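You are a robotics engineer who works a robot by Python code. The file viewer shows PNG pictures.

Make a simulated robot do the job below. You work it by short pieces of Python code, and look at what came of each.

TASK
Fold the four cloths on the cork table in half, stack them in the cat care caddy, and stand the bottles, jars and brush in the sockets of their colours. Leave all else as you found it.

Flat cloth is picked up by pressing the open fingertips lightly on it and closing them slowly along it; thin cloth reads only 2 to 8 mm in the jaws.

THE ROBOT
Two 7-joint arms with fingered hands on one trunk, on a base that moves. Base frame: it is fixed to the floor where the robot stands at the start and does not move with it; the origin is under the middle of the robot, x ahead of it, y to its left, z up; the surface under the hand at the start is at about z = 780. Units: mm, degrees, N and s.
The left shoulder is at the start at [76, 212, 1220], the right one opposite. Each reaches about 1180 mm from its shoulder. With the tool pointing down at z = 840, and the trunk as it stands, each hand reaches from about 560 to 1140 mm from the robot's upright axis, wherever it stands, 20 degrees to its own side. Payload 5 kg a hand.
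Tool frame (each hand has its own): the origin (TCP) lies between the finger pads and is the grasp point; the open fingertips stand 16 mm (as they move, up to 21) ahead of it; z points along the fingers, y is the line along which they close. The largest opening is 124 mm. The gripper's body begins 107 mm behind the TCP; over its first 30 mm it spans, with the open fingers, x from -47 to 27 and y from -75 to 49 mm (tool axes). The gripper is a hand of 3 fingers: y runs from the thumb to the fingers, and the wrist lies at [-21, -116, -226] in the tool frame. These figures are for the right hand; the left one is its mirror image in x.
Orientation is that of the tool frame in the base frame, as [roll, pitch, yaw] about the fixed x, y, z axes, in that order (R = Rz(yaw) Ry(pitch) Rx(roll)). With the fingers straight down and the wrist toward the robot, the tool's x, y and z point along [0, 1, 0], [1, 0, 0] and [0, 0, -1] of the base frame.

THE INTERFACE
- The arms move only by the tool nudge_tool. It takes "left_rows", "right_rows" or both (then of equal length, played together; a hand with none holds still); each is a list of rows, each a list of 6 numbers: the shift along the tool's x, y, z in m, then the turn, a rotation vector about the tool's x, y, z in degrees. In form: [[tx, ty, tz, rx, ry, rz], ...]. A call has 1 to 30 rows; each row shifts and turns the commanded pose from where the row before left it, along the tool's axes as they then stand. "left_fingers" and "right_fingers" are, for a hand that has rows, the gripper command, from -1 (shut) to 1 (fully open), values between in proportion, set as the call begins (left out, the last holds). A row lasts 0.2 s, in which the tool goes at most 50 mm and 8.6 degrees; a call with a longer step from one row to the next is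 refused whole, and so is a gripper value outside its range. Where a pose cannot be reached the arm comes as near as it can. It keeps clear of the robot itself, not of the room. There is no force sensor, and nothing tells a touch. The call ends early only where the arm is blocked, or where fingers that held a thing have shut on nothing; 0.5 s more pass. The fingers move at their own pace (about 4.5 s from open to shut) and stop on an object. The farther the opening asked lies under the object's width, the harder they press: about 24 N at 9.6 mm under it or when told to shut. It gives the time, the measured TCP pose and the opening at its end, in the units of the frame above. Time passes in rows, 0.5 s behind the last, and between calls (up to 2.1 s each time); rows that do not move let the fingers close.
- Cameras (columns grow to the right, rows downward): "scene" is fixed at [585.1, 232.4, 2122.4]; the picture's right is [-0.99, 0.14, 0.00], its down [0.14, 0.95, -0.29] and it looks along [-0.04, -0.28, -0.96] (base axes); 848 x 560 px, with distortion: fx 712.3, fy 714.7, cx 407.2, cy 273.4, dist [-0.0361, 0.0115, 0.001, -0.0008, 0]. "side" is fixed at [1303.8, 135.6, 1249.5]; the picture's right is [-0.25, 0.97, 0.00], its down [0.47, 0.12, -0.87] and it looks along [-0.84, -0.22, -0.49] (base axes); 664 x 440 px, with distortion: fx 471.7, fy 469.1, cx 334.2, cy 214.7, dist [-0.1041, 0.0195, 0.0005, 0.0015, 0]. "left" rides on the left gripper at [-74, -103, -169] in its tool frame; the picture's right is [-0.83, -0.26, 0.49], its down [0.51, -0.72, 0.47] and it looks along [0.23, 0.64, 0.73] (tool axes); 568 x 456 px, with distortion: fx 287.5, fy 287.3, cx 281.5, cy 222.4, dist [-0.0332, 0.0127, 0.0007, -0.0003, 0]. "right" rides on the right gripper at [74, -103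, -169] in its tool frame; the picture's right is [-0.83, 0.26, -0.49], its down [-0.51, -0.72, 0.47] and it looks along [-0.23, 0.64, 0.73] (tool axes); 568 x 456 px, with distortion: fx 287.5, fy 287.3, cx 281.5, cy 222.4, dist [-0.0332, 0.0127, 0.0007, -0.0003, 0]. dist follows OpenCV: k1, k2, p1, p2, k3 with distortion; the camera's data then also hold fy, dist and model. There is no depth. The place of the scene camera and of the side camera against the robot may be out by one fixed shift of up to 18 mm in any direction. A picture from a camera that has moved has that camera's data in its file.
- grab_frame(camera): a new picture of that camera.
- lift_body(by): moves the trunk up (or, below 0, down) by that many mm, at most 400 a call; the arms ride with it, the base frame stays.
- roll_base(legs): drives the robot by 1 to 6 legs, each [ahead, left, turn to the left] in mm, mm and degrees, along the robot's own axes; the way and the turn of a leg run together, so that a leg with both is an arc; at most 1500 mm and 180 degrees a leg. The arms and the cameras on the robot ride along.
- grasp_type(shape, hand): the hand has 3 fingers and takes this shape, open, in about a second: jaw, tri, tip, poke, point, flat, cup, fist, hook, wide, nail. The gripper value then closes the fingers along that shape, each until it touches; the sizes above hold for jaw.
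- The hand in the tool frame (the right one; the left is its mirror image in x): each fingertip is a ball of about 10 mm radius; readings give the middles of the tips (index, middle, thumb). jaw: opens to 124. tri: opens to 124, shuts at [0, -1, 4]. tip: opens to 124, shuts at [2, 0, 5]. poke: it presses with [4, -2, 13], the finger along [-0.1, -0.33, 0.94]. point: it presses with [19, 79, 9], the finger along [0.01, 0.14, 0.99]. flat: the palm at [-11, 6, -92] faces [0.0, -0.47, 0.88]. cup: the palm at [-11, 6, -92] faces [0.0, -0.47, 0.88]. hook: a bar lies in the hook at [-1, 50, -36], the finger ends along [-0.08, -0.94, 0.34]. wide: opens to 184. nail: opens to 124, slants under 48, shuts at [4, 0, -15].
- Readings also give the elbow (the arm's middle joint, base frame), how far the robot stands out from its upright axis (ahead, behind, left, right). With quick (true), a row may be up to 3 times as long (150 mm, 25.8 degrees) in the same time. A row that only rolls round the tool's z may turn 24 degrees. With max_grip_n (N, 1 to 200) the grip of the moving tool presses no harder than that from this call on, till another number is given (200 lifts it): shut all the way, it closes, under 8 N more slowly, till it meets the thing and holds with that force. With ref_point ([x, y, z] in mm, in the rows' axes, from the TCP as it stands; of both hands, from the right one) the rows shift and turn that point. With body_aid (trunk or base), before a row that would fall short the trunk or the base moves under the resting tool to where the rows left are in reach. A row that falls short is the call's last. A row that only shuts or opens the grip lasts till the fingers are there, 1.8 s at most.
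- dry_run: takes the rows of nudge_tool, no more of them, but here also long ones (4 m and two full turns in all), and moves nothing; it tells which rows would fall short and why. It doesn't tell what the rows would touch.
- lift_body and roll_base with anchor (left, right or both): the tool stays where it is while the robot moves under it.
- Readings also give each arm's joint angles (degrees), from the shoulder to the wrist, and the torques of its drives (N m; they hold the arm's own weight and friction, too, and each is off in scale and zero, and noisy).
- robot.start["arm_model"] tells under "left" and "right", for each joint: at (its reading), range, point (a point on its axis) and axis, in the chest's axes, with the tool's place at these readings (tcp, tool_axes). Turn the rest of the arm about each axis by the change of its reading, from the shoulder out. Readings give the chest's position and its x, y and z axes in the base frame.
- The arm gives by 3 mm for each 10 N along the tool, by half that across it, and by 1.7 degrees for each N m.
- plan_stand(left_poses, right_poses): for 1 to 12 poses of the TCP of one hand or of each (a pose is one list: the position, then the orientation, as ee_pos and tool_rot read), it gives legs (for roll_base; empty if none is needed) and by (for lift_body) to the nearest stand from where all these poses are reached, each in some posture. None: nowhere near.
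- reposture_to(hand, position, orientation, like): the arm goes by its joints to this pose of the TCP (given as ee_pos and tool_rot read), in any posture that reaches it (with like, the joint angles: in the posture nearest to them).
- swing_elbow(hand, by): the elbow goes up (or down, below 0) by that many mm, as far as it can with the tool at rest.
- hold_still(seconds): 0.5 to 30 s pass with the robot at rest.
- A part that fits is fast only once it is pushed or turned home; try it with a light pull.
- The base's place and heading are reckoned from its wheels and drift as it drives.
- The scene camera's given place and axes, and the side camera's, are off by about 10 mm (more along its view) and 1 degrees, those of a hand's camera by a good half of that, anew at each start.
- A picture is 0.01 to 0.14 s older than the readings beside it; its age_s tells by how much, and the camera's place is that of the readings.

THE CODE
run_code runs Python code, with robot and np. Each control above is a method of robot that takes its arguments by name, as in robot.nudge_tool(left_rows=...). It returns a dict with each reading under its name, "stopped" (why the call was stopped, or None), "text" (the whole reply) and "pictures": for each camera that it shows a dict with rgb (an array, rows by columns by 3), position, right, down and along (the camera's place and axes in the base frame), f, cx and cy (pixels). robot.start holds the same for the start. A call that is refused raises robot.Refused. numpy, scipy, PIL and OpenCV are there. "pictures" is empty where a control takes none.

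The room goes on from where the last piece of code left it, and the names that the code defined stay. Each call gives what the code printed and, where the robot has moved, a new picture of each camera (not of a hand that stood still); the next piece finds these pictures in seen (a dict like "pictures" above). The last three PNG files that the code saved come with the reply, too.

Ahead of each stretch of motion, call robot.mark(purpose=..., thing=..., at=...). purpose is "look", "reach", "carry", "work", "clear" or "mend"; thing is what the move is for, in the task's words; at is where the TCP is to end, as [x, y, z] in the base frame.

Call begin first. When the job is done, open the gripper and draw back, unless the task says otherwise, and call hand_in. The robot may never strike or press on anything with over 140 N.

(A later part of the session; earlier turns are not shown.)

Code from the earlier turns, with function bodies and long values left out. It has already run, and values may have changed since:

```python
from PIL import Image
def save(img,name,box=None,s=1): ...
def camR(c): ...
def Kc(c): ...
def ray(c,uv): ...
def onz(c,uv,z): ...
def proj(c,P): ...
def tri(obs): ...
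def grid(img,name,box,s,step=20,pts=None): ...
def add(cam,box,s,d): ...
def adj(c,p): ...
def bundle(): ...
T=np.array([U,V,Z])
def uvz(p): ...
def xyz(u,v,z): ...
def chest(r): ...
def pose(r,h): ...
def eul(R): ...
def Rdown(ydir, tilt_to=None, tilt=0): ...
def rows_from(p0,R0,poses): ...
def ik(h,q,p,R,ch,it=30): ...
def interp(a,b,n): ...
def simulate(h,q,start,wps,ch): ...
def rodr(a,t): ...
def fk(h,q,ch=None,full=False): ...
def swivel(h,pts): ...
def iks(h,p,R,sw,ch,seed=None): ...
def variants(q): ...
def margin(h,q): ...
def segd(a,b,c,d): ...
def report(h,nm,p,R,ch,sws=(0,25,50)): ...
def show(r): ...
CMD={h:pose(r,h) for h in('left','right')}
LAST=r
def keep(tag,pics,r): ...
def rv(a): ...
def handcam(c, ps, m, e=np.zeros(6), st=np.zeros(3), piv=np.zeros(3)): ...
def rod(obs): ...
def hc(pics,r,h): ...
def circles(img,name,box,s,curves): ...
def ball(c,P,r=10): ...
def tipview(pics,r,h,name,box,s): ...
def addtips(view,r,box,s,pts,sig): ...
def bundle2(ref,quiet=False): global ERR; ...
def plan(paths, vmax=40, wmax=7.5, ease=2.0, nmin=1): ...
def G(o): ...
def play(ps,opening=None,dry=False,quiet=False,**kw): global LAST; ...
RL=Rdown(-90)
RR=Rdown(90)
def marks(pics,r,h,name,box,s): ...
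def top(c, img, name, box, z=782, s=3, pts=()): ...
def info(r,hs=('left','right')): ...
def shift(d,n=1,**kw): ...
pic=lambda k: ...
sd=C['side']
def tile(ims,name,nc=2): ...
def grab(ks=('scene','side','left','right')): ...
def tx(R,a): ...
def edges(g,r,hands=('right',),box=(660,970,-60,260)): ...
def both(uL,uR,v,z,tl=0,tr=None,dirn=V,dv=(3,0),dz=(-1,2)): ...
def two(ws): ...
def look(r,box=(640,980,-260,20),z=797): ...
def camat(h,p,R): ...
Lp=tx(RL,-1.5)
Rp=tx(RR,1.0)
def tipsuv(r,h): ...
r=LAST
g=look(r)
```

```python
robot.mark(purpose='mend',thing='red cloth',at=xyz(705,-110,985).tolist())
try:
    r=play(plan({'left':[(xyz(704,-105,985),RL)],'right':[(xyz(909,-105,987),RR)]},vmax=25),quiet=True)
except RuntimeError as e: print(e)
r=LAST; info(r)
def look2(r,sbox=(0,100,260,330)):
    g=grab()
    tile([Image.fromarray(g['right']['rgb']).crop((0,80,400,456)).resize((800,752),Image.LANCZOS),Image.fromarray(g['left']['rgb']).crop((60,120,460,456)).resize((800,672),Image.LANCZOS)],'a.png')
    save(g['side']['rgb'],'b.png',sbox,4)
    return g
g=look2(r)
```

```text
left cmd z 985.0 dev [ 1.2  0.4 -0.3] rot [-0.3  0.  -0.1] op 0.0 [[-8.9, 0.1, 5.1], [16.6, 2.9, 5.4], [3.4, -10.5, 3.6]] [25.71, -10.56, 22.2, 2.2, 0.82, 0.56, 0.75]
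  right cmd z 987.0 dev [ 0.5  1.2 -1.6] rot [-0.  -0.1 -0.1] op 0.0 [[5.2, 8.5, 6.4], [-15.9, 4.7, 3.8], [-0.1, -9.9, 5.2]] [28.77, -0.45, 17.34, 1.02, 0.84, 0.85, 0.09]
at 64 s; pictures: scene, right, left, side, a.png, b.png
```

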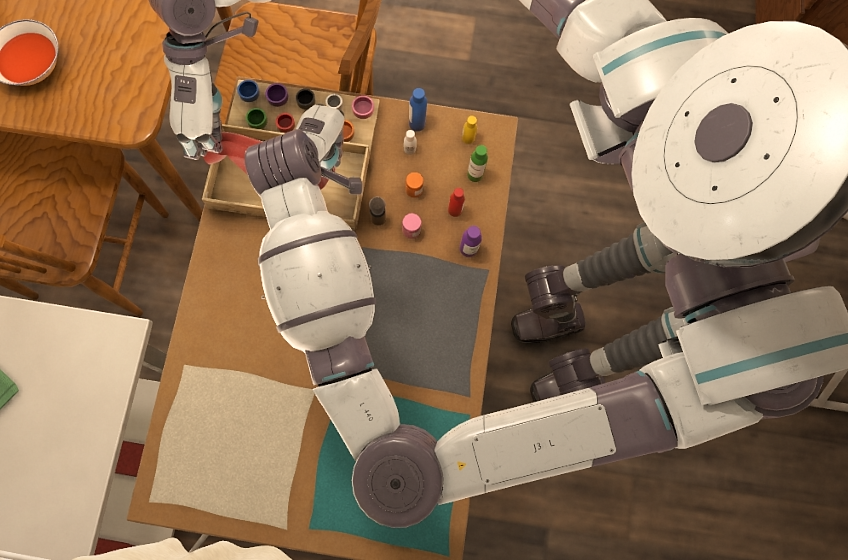

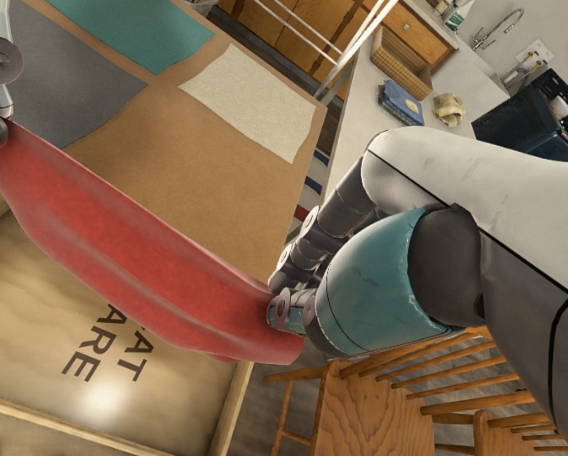

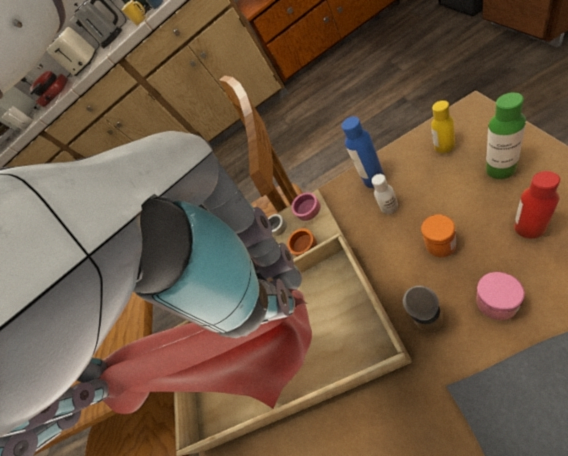

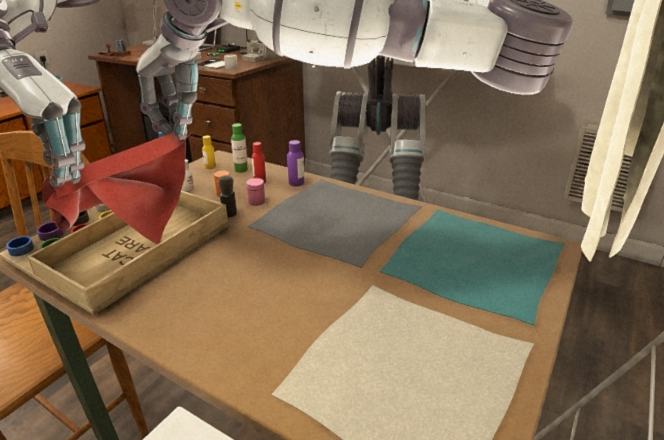

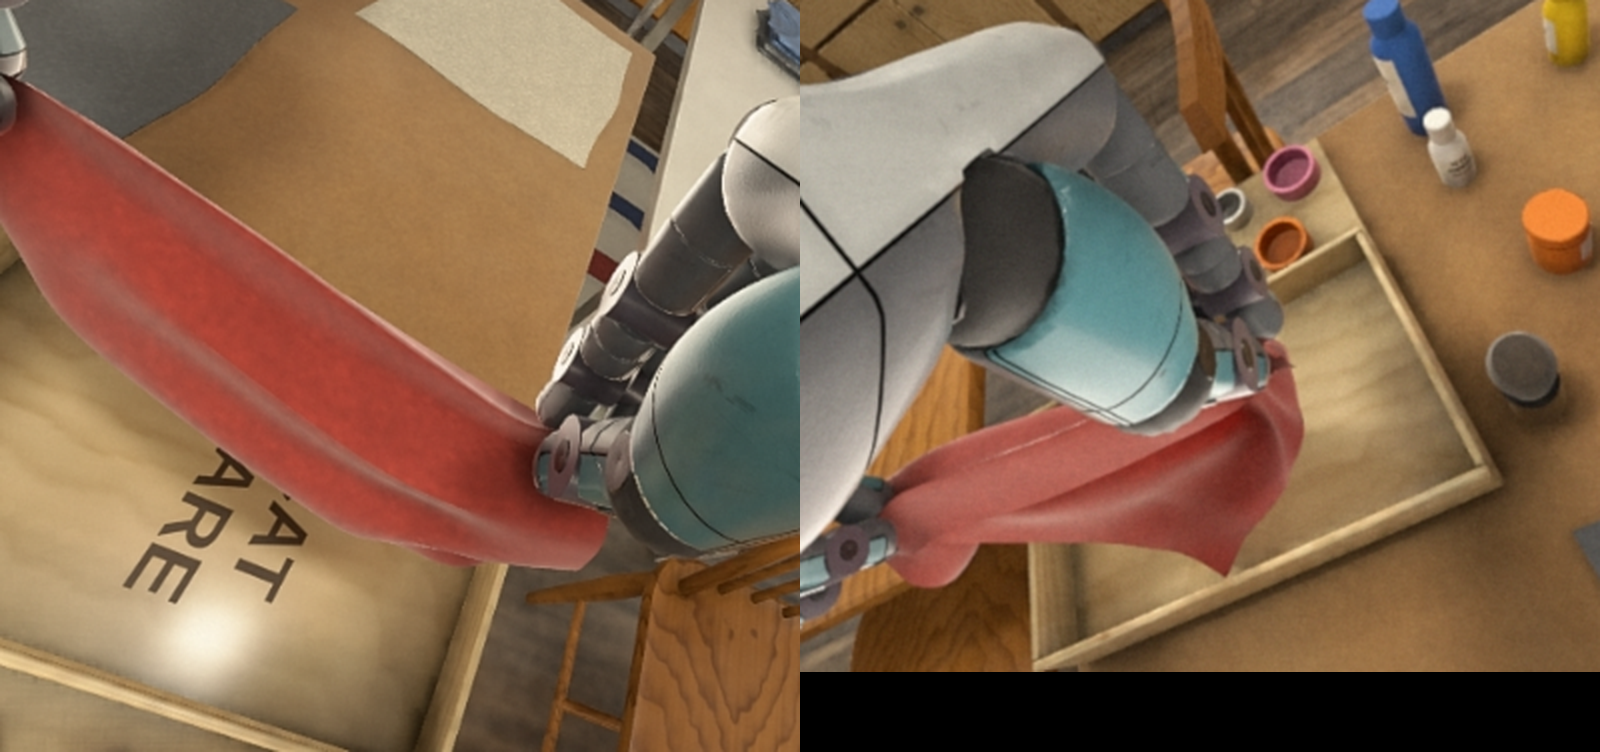

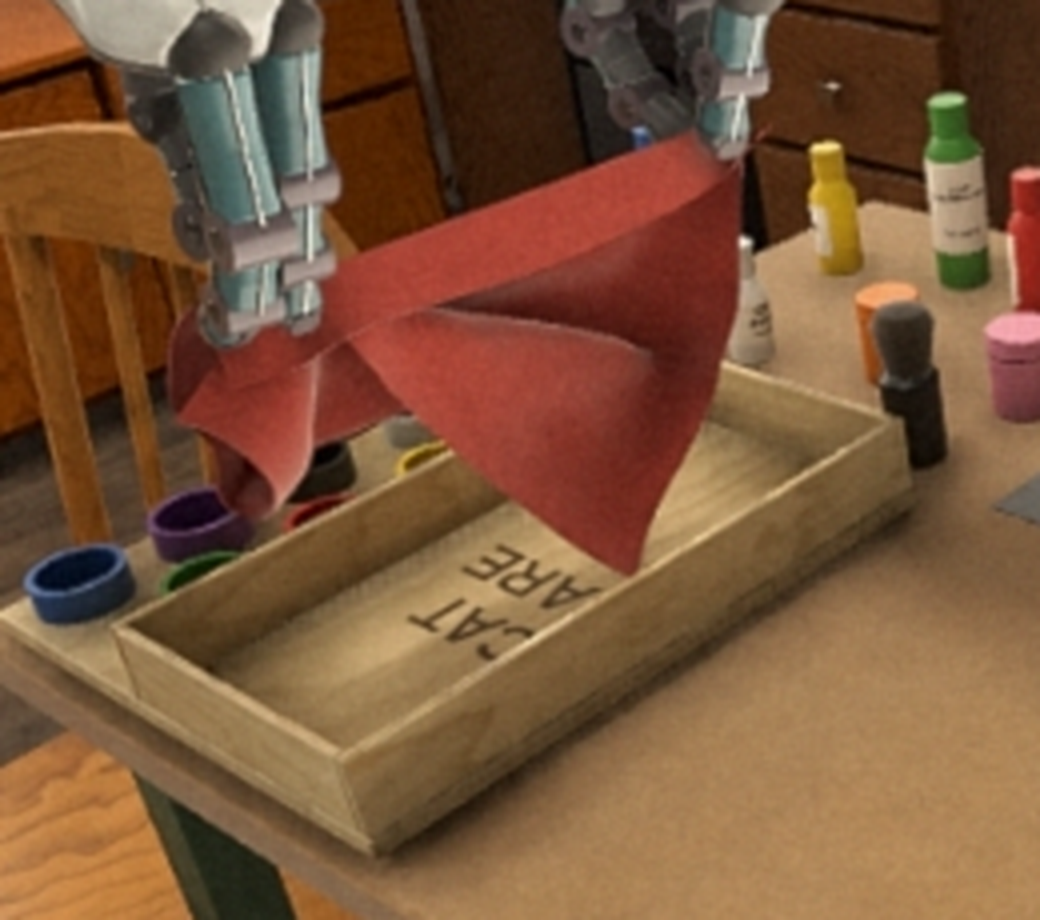

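```python
def avg(k,n=6):
    fs=[pic(k) for _ in range(n)]; c=dict(fs[0]); c['rgb']=np.mean([f['rgb'] for f in fs],0).astype(np.uint8); return c
def gam(img,g_=0.7): return (255*(img/255.)**g_).astype(np.uint8)
a=avg('side');b=avg('left');c=avg('scene')
save(gam(a['rgb']),'a.png',(30,120,200,255),8)
save(gam(b['rgb']),'b.png',(70,270,330,430),5.5)
save(gam(c['rgb']),'c.png',(170,100,370,220),6)
cl=hc(g,r,'left')
print('Bn',uvz(tri([(sd,(158.5,243)),(cl,(274,408))])))
print('apex',uvz(tri([(sd,(89,184)),(cl,(150,385))])), 'Bf',uvz(tri([(sd,(66,228)),(cl,(120,412))])))
```

```text
Bn [816.  -60.3 826. ]
apex [ 878.7 -101.3  945.9] Bf [943.  -92.6 914.8]
at 64 s; pictures: a.png, b.png, c.png
```

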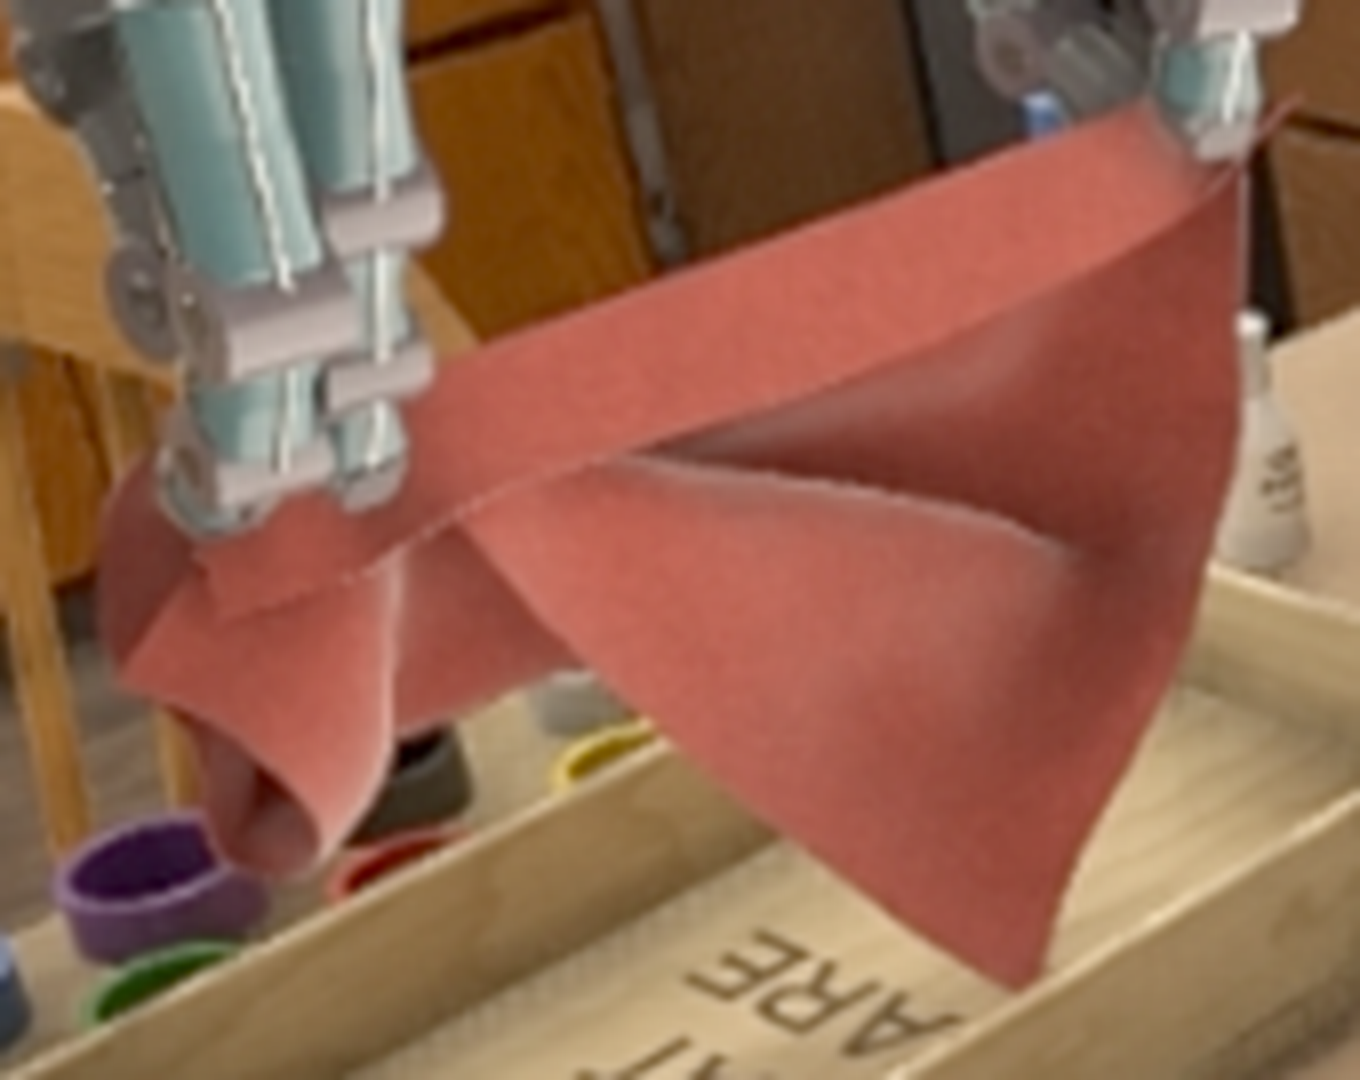

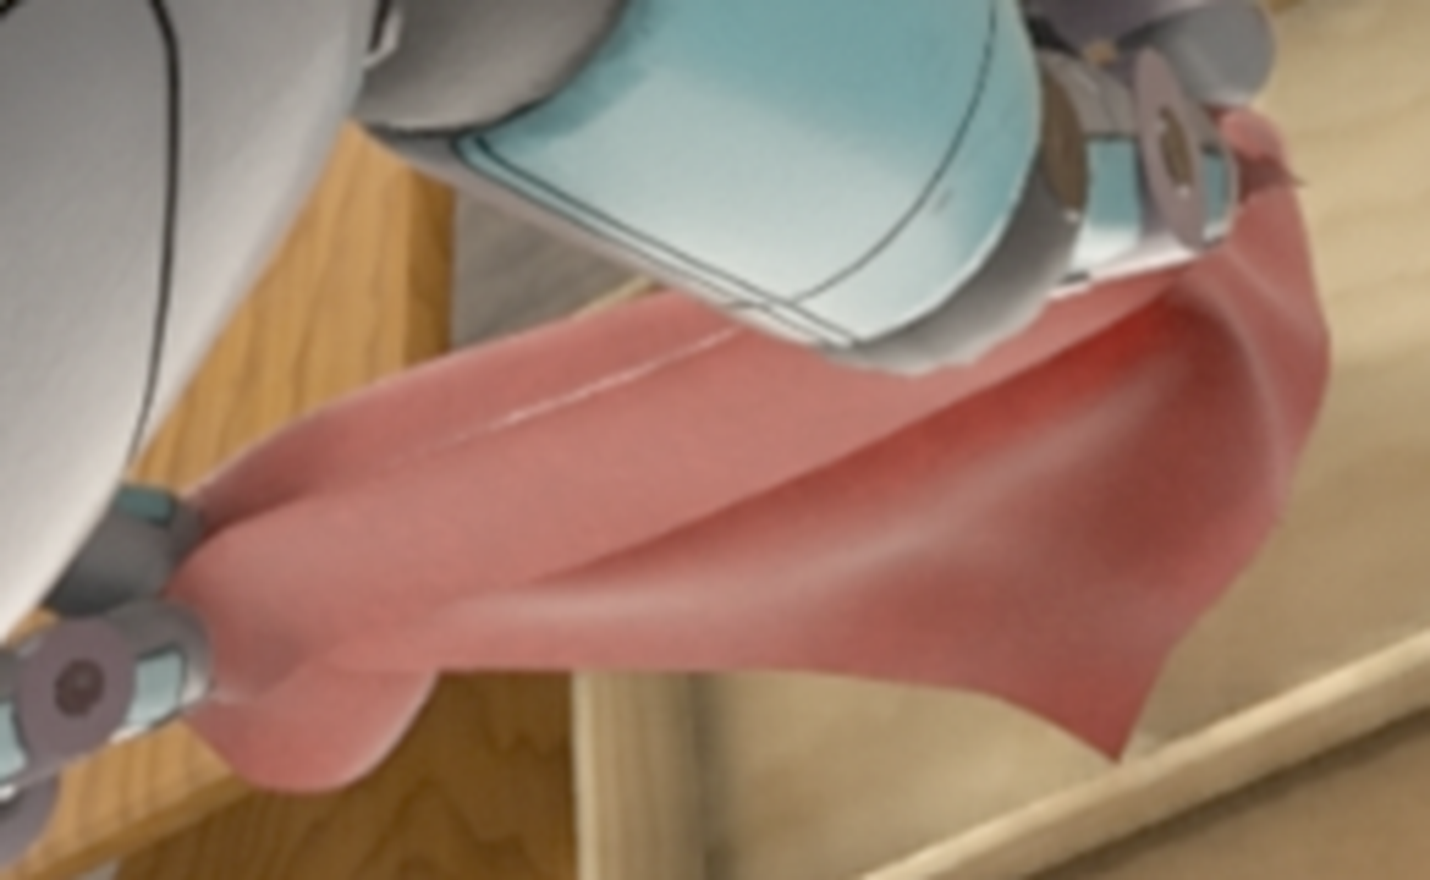

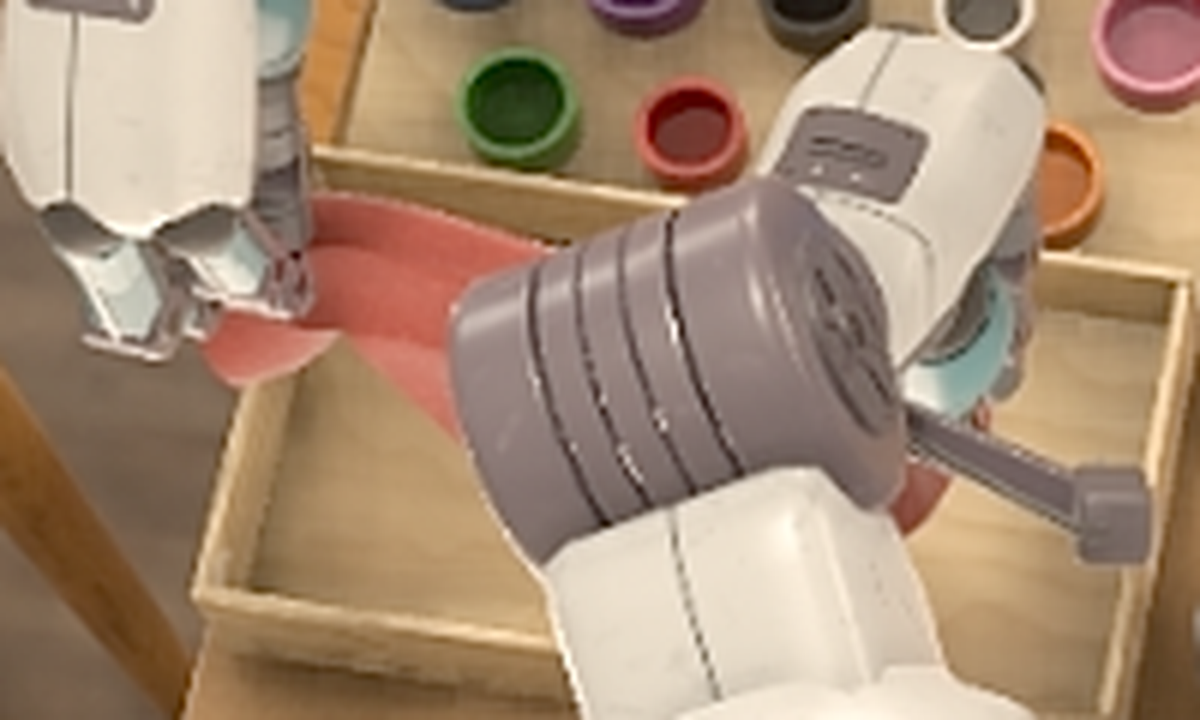

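```python
RACK=[]
for u in np.arange(385,941,15):
    for z in np.arange(700,1330,15): RACK.append((u,533+0.356*(1290-z),z))
for u in np.arange(600,861,15):
    for z in np.arange(1000,1330,15): RACK.append((u,512,z))
from scipy.spatial import cKDTree
RT=cKDTree(np.array(RACK))
def rackd(pts):
    t=np.linspace(0,1,10)[:,None]; P=np.vstack([pts[1]+(pts[3]-pts[1])*t,pts[3]+(pts[5]-pts[3])*t])@T.T
    return RT.query(P)[0].min()
def simulate(h,q,start,wps,ch,pr=True):
    cur=start
    for nm,w in wps:
        dm=1e9;em=0
        for p,R in interp(cur,w,12):
            q,ep,er,pts=ik(h,q,p,R,ch); dm=min(dm,rackd(pts)); em=max(em,ep)
        cur=w
        if pr: print(h,nm,q.round(0),'err',round(em,1),'elbow',uvz(pts[3]).round(0),'rack',round(dm))
    return q
for dv in(0,-110):
    print('dv',dv); ch=chest(LAST); ch=(ch[0]+xyz(0,dv,0),ch[1])
    for h in('left','right'):
        L=h=='left'; R=RL if L else RR; du=-100 if L else 100
        w=[('hang',(xyz(800 if L else 920,60,1130 if L else 985),R)),('drag',(xyz(690 if L else 920,20,850),R)),('high',(xyz(810+du,-60,1050),R)),('fold',(xyz(810+du,-90,825),R))]
        for nm,(u,v) in dict(gray=(522,10),teal=(520,290),cream=(808,290)).items():
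            w+=[(nm,(xyz(u+du,v,797),R)),('up',(xyz(u+du+(60 if u<600 else 0),v-40,1040),R)),('high',(xyz(810+du,-80,1060),R)),('fold',(xyz(810+du,-90,830),R))]
        simulate(h,LAST[h+'_joint angles'],(CMD[h][0]+xyz(0,dv,0),CMD[h][1]),w,ch)
```

```text
dv 0
left hang [116.  11. -70.  78. 110. -83. -45.] err 0.0 elbow [ 488.  432. 1216.] rack 120
left drag [ 97.  19. -82.  98.  93. -64. -40.] err 0.0 elbow [ 425.  474. 1057.] rack 116
left high [111.   8. -74.  95. 101. -72. -29.] err 0.0 elbow [ 495.  414. 1166.] rack 135
left fold [ 97.   7. -85.  90.  89. -61. -36.] err 0.0 elbow [ 475.  387. 1047.] rack 145
left gray [ 90.  33. -93. 134.  68. -57. -15.] err 0.0 elbow [ 319.  551. 1017.] rack 97
left up [109.  22. -75. 131.  94. -67.  -6.] err 0.0 elbow [ 428.  509. 1159.] rack 66
left high [112.   6. -75.  94. 101. -72. -28.] err 0.0 elbow [ 503.  399. 1175.] rack 73
left fold [ 98.   7. -85.  90.  90. -61. -36.] err 0.0 elbow [ 477.  388. 1053.] rack 149
left teal [ 89.  66. -85. 128.  99. -59. -62.] err 0.0 elbow [  90.  660. 1111.] rack 78
left up [109.  58. -72. 129. 117. -73. -44.] err 0.0 elbow [ 180.  660. 1184.] rack 61
left high [116.   7. -80.  94. 106. -67. -29.] err 0.0 elbow [ 502.  407. 1209.] rack 11
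left fold [102.   7. -91.  90.  94. -56. -36.] err 0.0 elbow [ 486.  394. 1085.] rack 144
left cream [ 99.  36. -84.  87. 109. -68. -72.] err 0.0 elbow [ 326.  578. 1086.] rack 49
left up [114.  36. -78.  94. 117. -78. -56.] err 0.0 elbow [ 350.  584. 1196.] rack 8
left high [119.   8. -83.  94. 109. -64. -30.] err 0.0 elbow [ 500.  410. 1229.] rack 11
left fold [105.   7. -94.  90.  97. -53. -36.] err 0.0 elbow [ 492.  395. 1105.] rack 140
right hang [120.  53. -94.  87. 114. -58. -40.] err 0.0 elbow [ 670. -405. 1228.] rack 574
right drag [110.  55. -95.  85. 114. -50. -49.] err 0.0 elbow [ 659. -422. 1174.] rack 578
right high [124.  65. -91.  91. 118. -66. -45.] err 0.0 elbow [ 618. -488. 1243.] rack 620
right fold [107.  65. -95.  88. 118. -50. -59.] err 0.0 elbow [ 614. -490. 1172.] rack 695
right gray [ 106.   69. -106.  129.   72.  -35.   -5.] err 0.0 elbow [ 588. -520. 1169.] rack 618
right up [127.  77. -93. 128. 106. -57. -19.] err 0.0 elbow [ 549. -560. 1240.] rack 621
right high [125.  66. -91.  91. 118. -68. -46.] err 0.0 elbow [ 610. -498. 1246.] rack 662
right fold [108.  65. -96.  88. 118. -51. -59.] err 0.0 elbow [ 614. -491. 1176.] rack 713
right teal [ 110.   33. -105.  111.   62.  -39.   22.] err 0.0 elbow [ 710. -245. 1147.] rack 338
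right up [128.  41. -96. 113.  93. -51.   6.] err 0.0 elbow [ 701. -309. 1280.] rack 341
right high [124.  66. -90.  91. 118. -68. -46.] err 0.0 elbow [ 610. -498. 1244.] rack 405
right fold [108.  65. -95.  88. 118. -51. -59.] err 0.0 elbow [ 613. -491. 1174.] rack 713
right cream [109.  27. -99.  67. 110. -43. -38.] err 0.0 elbow [ 711. -193. 1141.] rack 346
right up [125.  34. -96.  77. 113. -56. -30.] err 0.0 elbow [ 713. -252. 1266.] rack 349
right high [127.  66. -93.  91. 119. -67. -47.] err 0.0 elbow [ 609. -498. 1251.] rack 412
right fold [110.  65. -98.  88. 119. -50. -59.] err 0.0 elbow [ 615. -490. 1181.] rack 713
dv -110
left hang [116.  18. -69.  77. 113. -87. -52.] err 0.0 elbow [ 452.  376. 1213.] rack 174
left drag [ 96.  28. -78.  98.  98. -68. -50.] err 0.0 elbow [ 372.  420. 1058.] rack 169
left high [109.  19. -72.  97. 105. -76. -36.] err 0.0 elbow [ 448.  376. 1159.] rack 183
left fold [ 96.  17. -82.  93.  93. -64. -44.] err 0.0 elbow [ 429.  350. 1044.] rack 196
left gray [ 87.  48. -87. 134.  79. -58. -33.] err 0.0 elbow [ 214.  505. 1040.] rack 175
left up [108.  37. -72. 133. 103. -69. -19.] err 0.0 elbow [ 334.  480. 1156.] rack 108
left high [111.  17. -73.  97. 106. -75. -35.] err 0.0 elbow [ 457.  365. 1172.] rack 109
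left fold [ 97.  17. -83.  94.  94. -63. -44.] err 0.0 elbow [ 432.  352. 1053.] rack 201
left teal [ 86.  72. -79. 119. 109. -65. -78.] err 0.0 elbow [  38.  554. 1131.] rack 160
left up [105.  66. -68. 121. 122. -81. -58.] err 0.0 elbow [ 112.  560. 1182.] rack 112
left high [114.  18. -76.  97. 108. -72. -36.] err 0.0 elbow [ 456.  370. 1190.] rack 100
left fold [ 99.  17. -86.  94.  96. -61. -44.] err 0.0 elbow [ 437.  356. 1071.] rack 190
left cream [ 97.  40. -79.  78. 111. -76. -82.] err 0.0 elbow [ 297.  484. 1083.] rack 82
left up [112.  41. -74.  87. 118. -86. -66.] err 0.0 elbow [ 314.  497. 1185.] rack 83
left high [116.  18. -79.  97. 110. -70. -36.] err 0.0 elbow [ 455.  372. 1204.] rack 89
left fold [101.  17. -88.  94.  98. -59. -44.] err 0.0 elbow [ 440.  359. 1085.] rack 183
right hang [120.  42. -94.  81. 112. -55. -35.] err 0.0 elbow [ 702. -428. 1231.] rack 574
right drag [111.  45. -96.  81. 111. -48. -42.] err 0.0 elbow [ 693. -450. 1170.] rack 578
right high [125.  55. -92.  89. 115. -62. -38.] err 0.0 elbow [ 663. -527. 1252.] rack 620
right fold [108.  56. -96.  86. 113. -47. -49.] err 0.0 elbow [ 657. -534. 1165.] rack 695
right gray [ 108.   54. -106.  124.   64.  -37.   11.] err 0.0 elbow [ 659. -528. 1157.] rack 618
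right up [129.  62. -96. 124. 100. -53.  -6.] err 0.0 elbow [ 628. -582. 1263.] rack 621
right high [126.  57. -92.  89. 116. -63. -39.] err 0.0 elbow [ 655. -541. 1256.] rack 662
right fold [109.  56. -97.  87. 114. -47. -49.] err 0.0 elbow [ 657. -534. 1169.] rack 713
right teal [ 112.   19. -106.   98.   67.  -38.   22.] err 0.0 elbow [ 710. -242. 1158.] rack 338
right up [128.  27. -97. 101.  93. -49.   8.] err 0.0 elbow [ 713. -308. 1290.] rack 341
right high [124.  57. -90.  89. 115. -64. -38.] err 0.0 elbow [ 656. -541. 1249.] rack 405
right fold [108.  56. -95.  87. 112. -48. -49.] err 0.0 elbow [ 655. -535. 1163.] rack 713
right cream [107.  13. -95.  50. 110. -46. -40.] err 0.0 elbow [ 693. -186. 1124.] rack 346
right up [123.  21. -93.  64. 112. -57. -29.] err 0.0 elbow [ 714. -253. 1257.] rack 349
right high [125.  57. -91.  89. 116. -64. -39.] err 0.0 elbow [ 655. -541. 1253.] rack 412
right fold [109.  56. -96.  87. 113. -48. -49.] err 0.0 elbow [ 656. -535. 1167.] rack 713
at 64 s; pictures: none, as the robot has not moved
```

```python
robot.mark(purpose='mend',thing='red cloth',at=xyz(815,70,1115).tolist())
ps=plan({'left':[(xyz(815,70,1115),RL)],'right':[(xyz(930,45,990),RR)]},vmax=30)
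if play(ps,dry=True):
    r=play(ps)
    r=play({'right':[CMD['right']]*4+plan({'right':[(xyz(930,-10,1020),RR)]},vmax=20)['right']},opening=34)
    g=look2(r,(60,30,330,380))
```

```text
dry 11 every row is in reach
t 66.2 stopped None base [74.5, -57.1, 6.2] chest [130.3, -48.3, 1231.0]
  left [ 814.7   69.7 1114.1] dev [-0.3 -0.3 -0.9] [0. 0. 0.] open 0.0 q [116, 10, -70, 75, 110, -83, -47] elb [ 490.  429. 1208.]
  right [930.3  46.3 988.6] dev [ 0.3  1.3 -1.4] [-0.  0. -0.] open 0.0 q [120, 54, -94, 86, 115, -59, -42] elb [ 668. -409. 1229.]
t 69.6 stopped None base [74.5, -57.1, 6.2] chest [130.4, -48.2, 1231.5]
  left [ 814.7   70.  1113.8] dev [-0.3 -0.  -1.2] [ 0.1 -0.  -0.1] open 0.0 q [115, 10, -70, 75, 109, -83, -47] elb [ 490.  429. 1209.]
  right [ 929.9   -8.9 1018.9] dev [-0.1  1.1 -1.1] [-0.  -0.1 -0.1] open 33.1 q [122, 59, -92, 87, 117, -63, -45] elb [ 647. -446. 1237.]
at 70 s; pictures: scene, right, left, side, a.png, b.png
```

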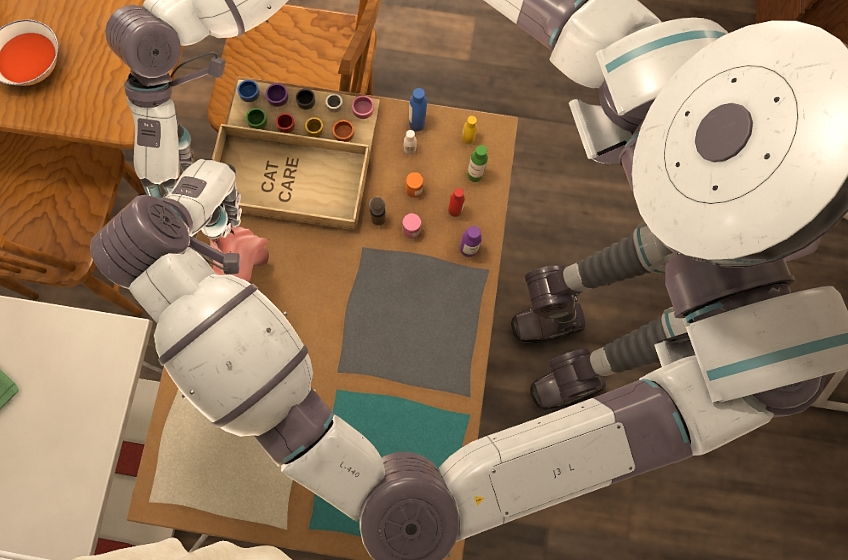

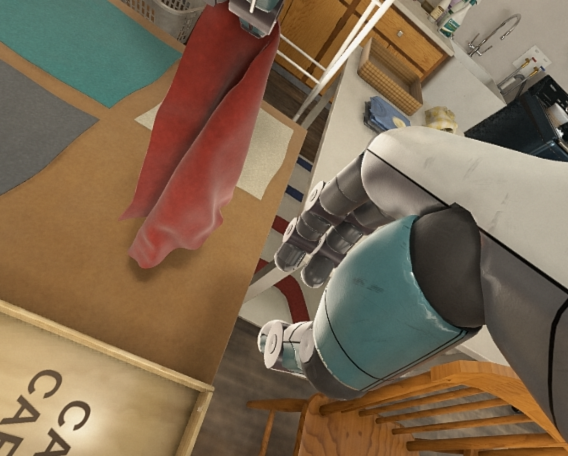

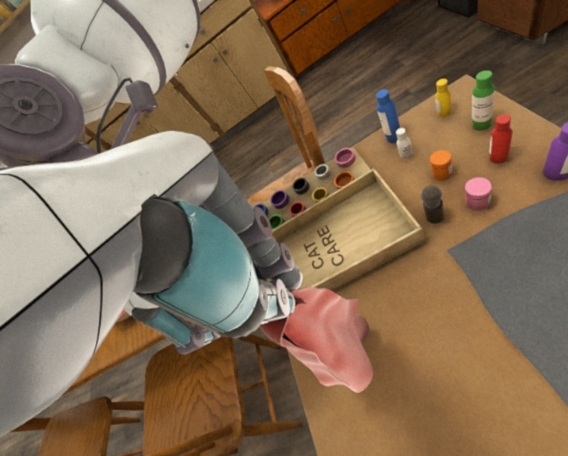

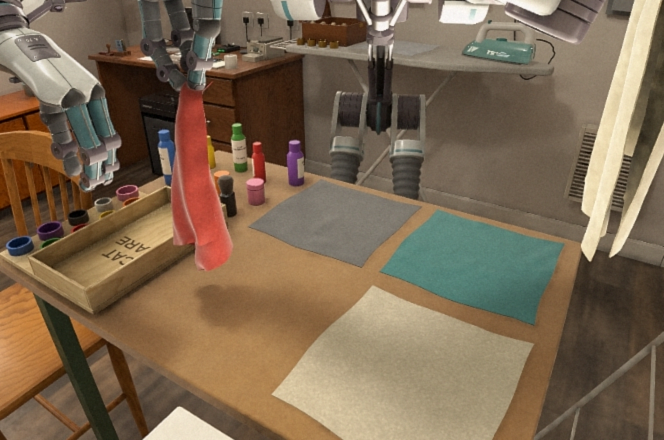

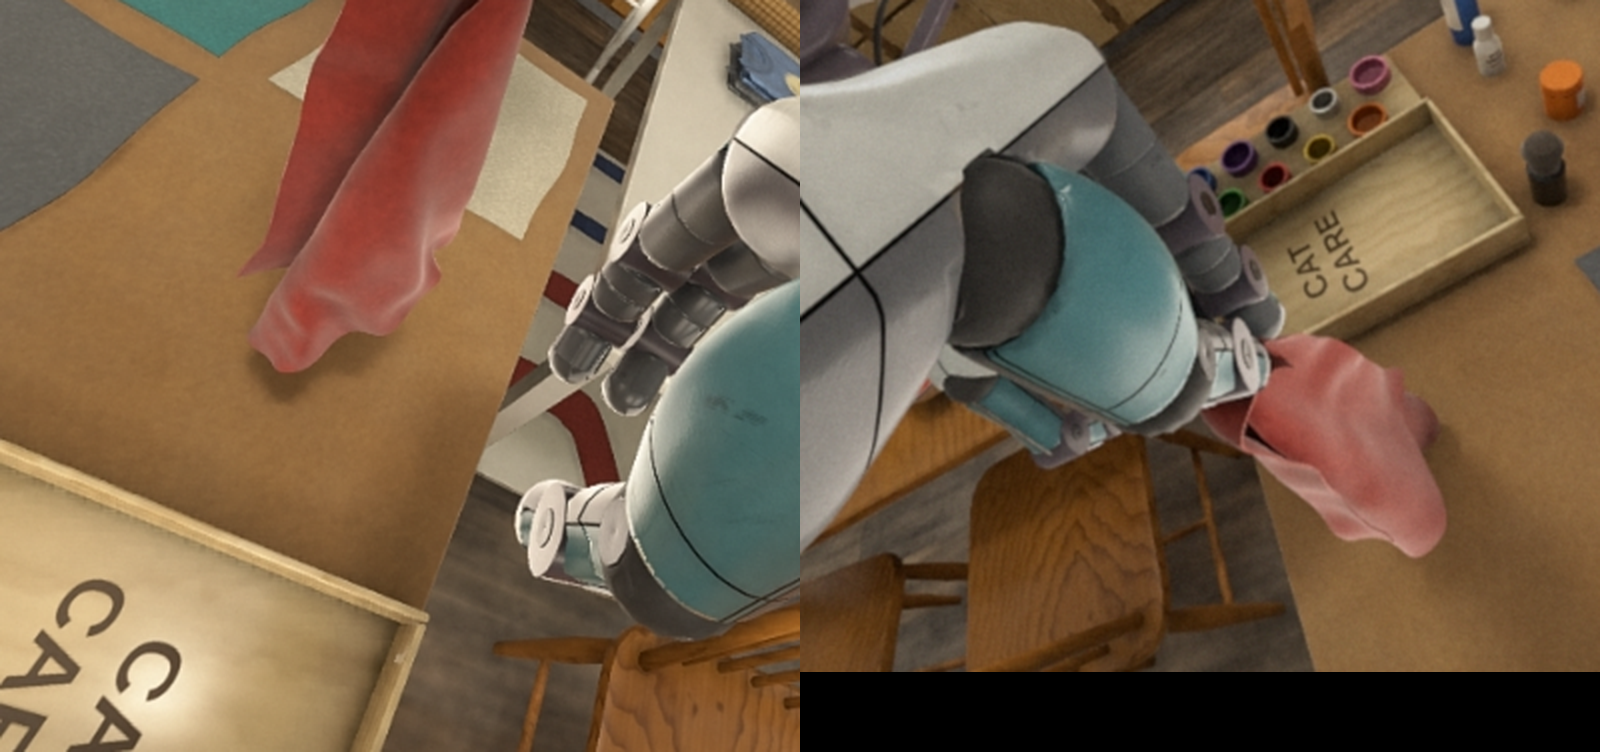

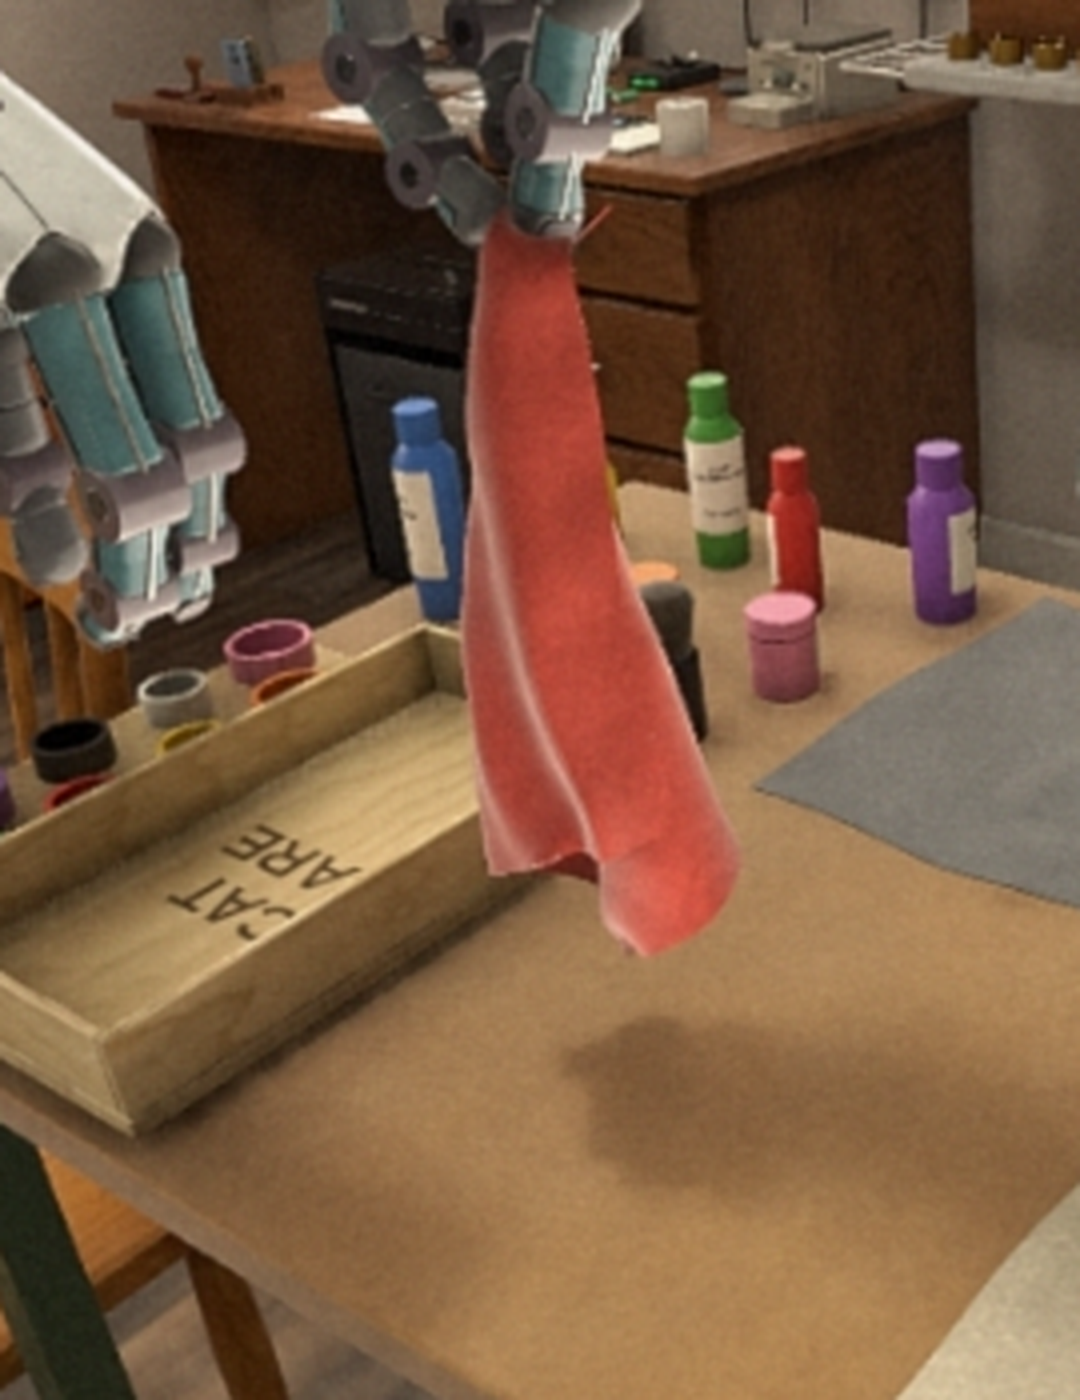

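```python
a=avg('side');b=avg('left');c=avg('right');d=avg('scene')
save(gam(c['rgb'],.85),'a.png',(100,0,300,280),5)
save(gam(b['rgb'],1.1),'b.png',(240,260,400,410),7)
tile([Image.fromarray(a['rgb']).crop((155,170,250,280)).resize((855,990),Image.BICUBIC),Image.fromarray(d['rgb']).crop((200,205,290,295)).resize((810,810),Image.BICUBIC)],'c.png')
cl=hc(g,r,'left');cr=hc(g,r,'right')
print(uvz(tri([(sd,(205,270)),(cr,(145,266))])),uvz(tri([(sd,(182.5,249)),(cr,(119,218))])))
```

```text
[826.2  45.6 815.8] [814.4  38.5 870.4]
at 74 s; pictures: a.png, b.png, c.png
```

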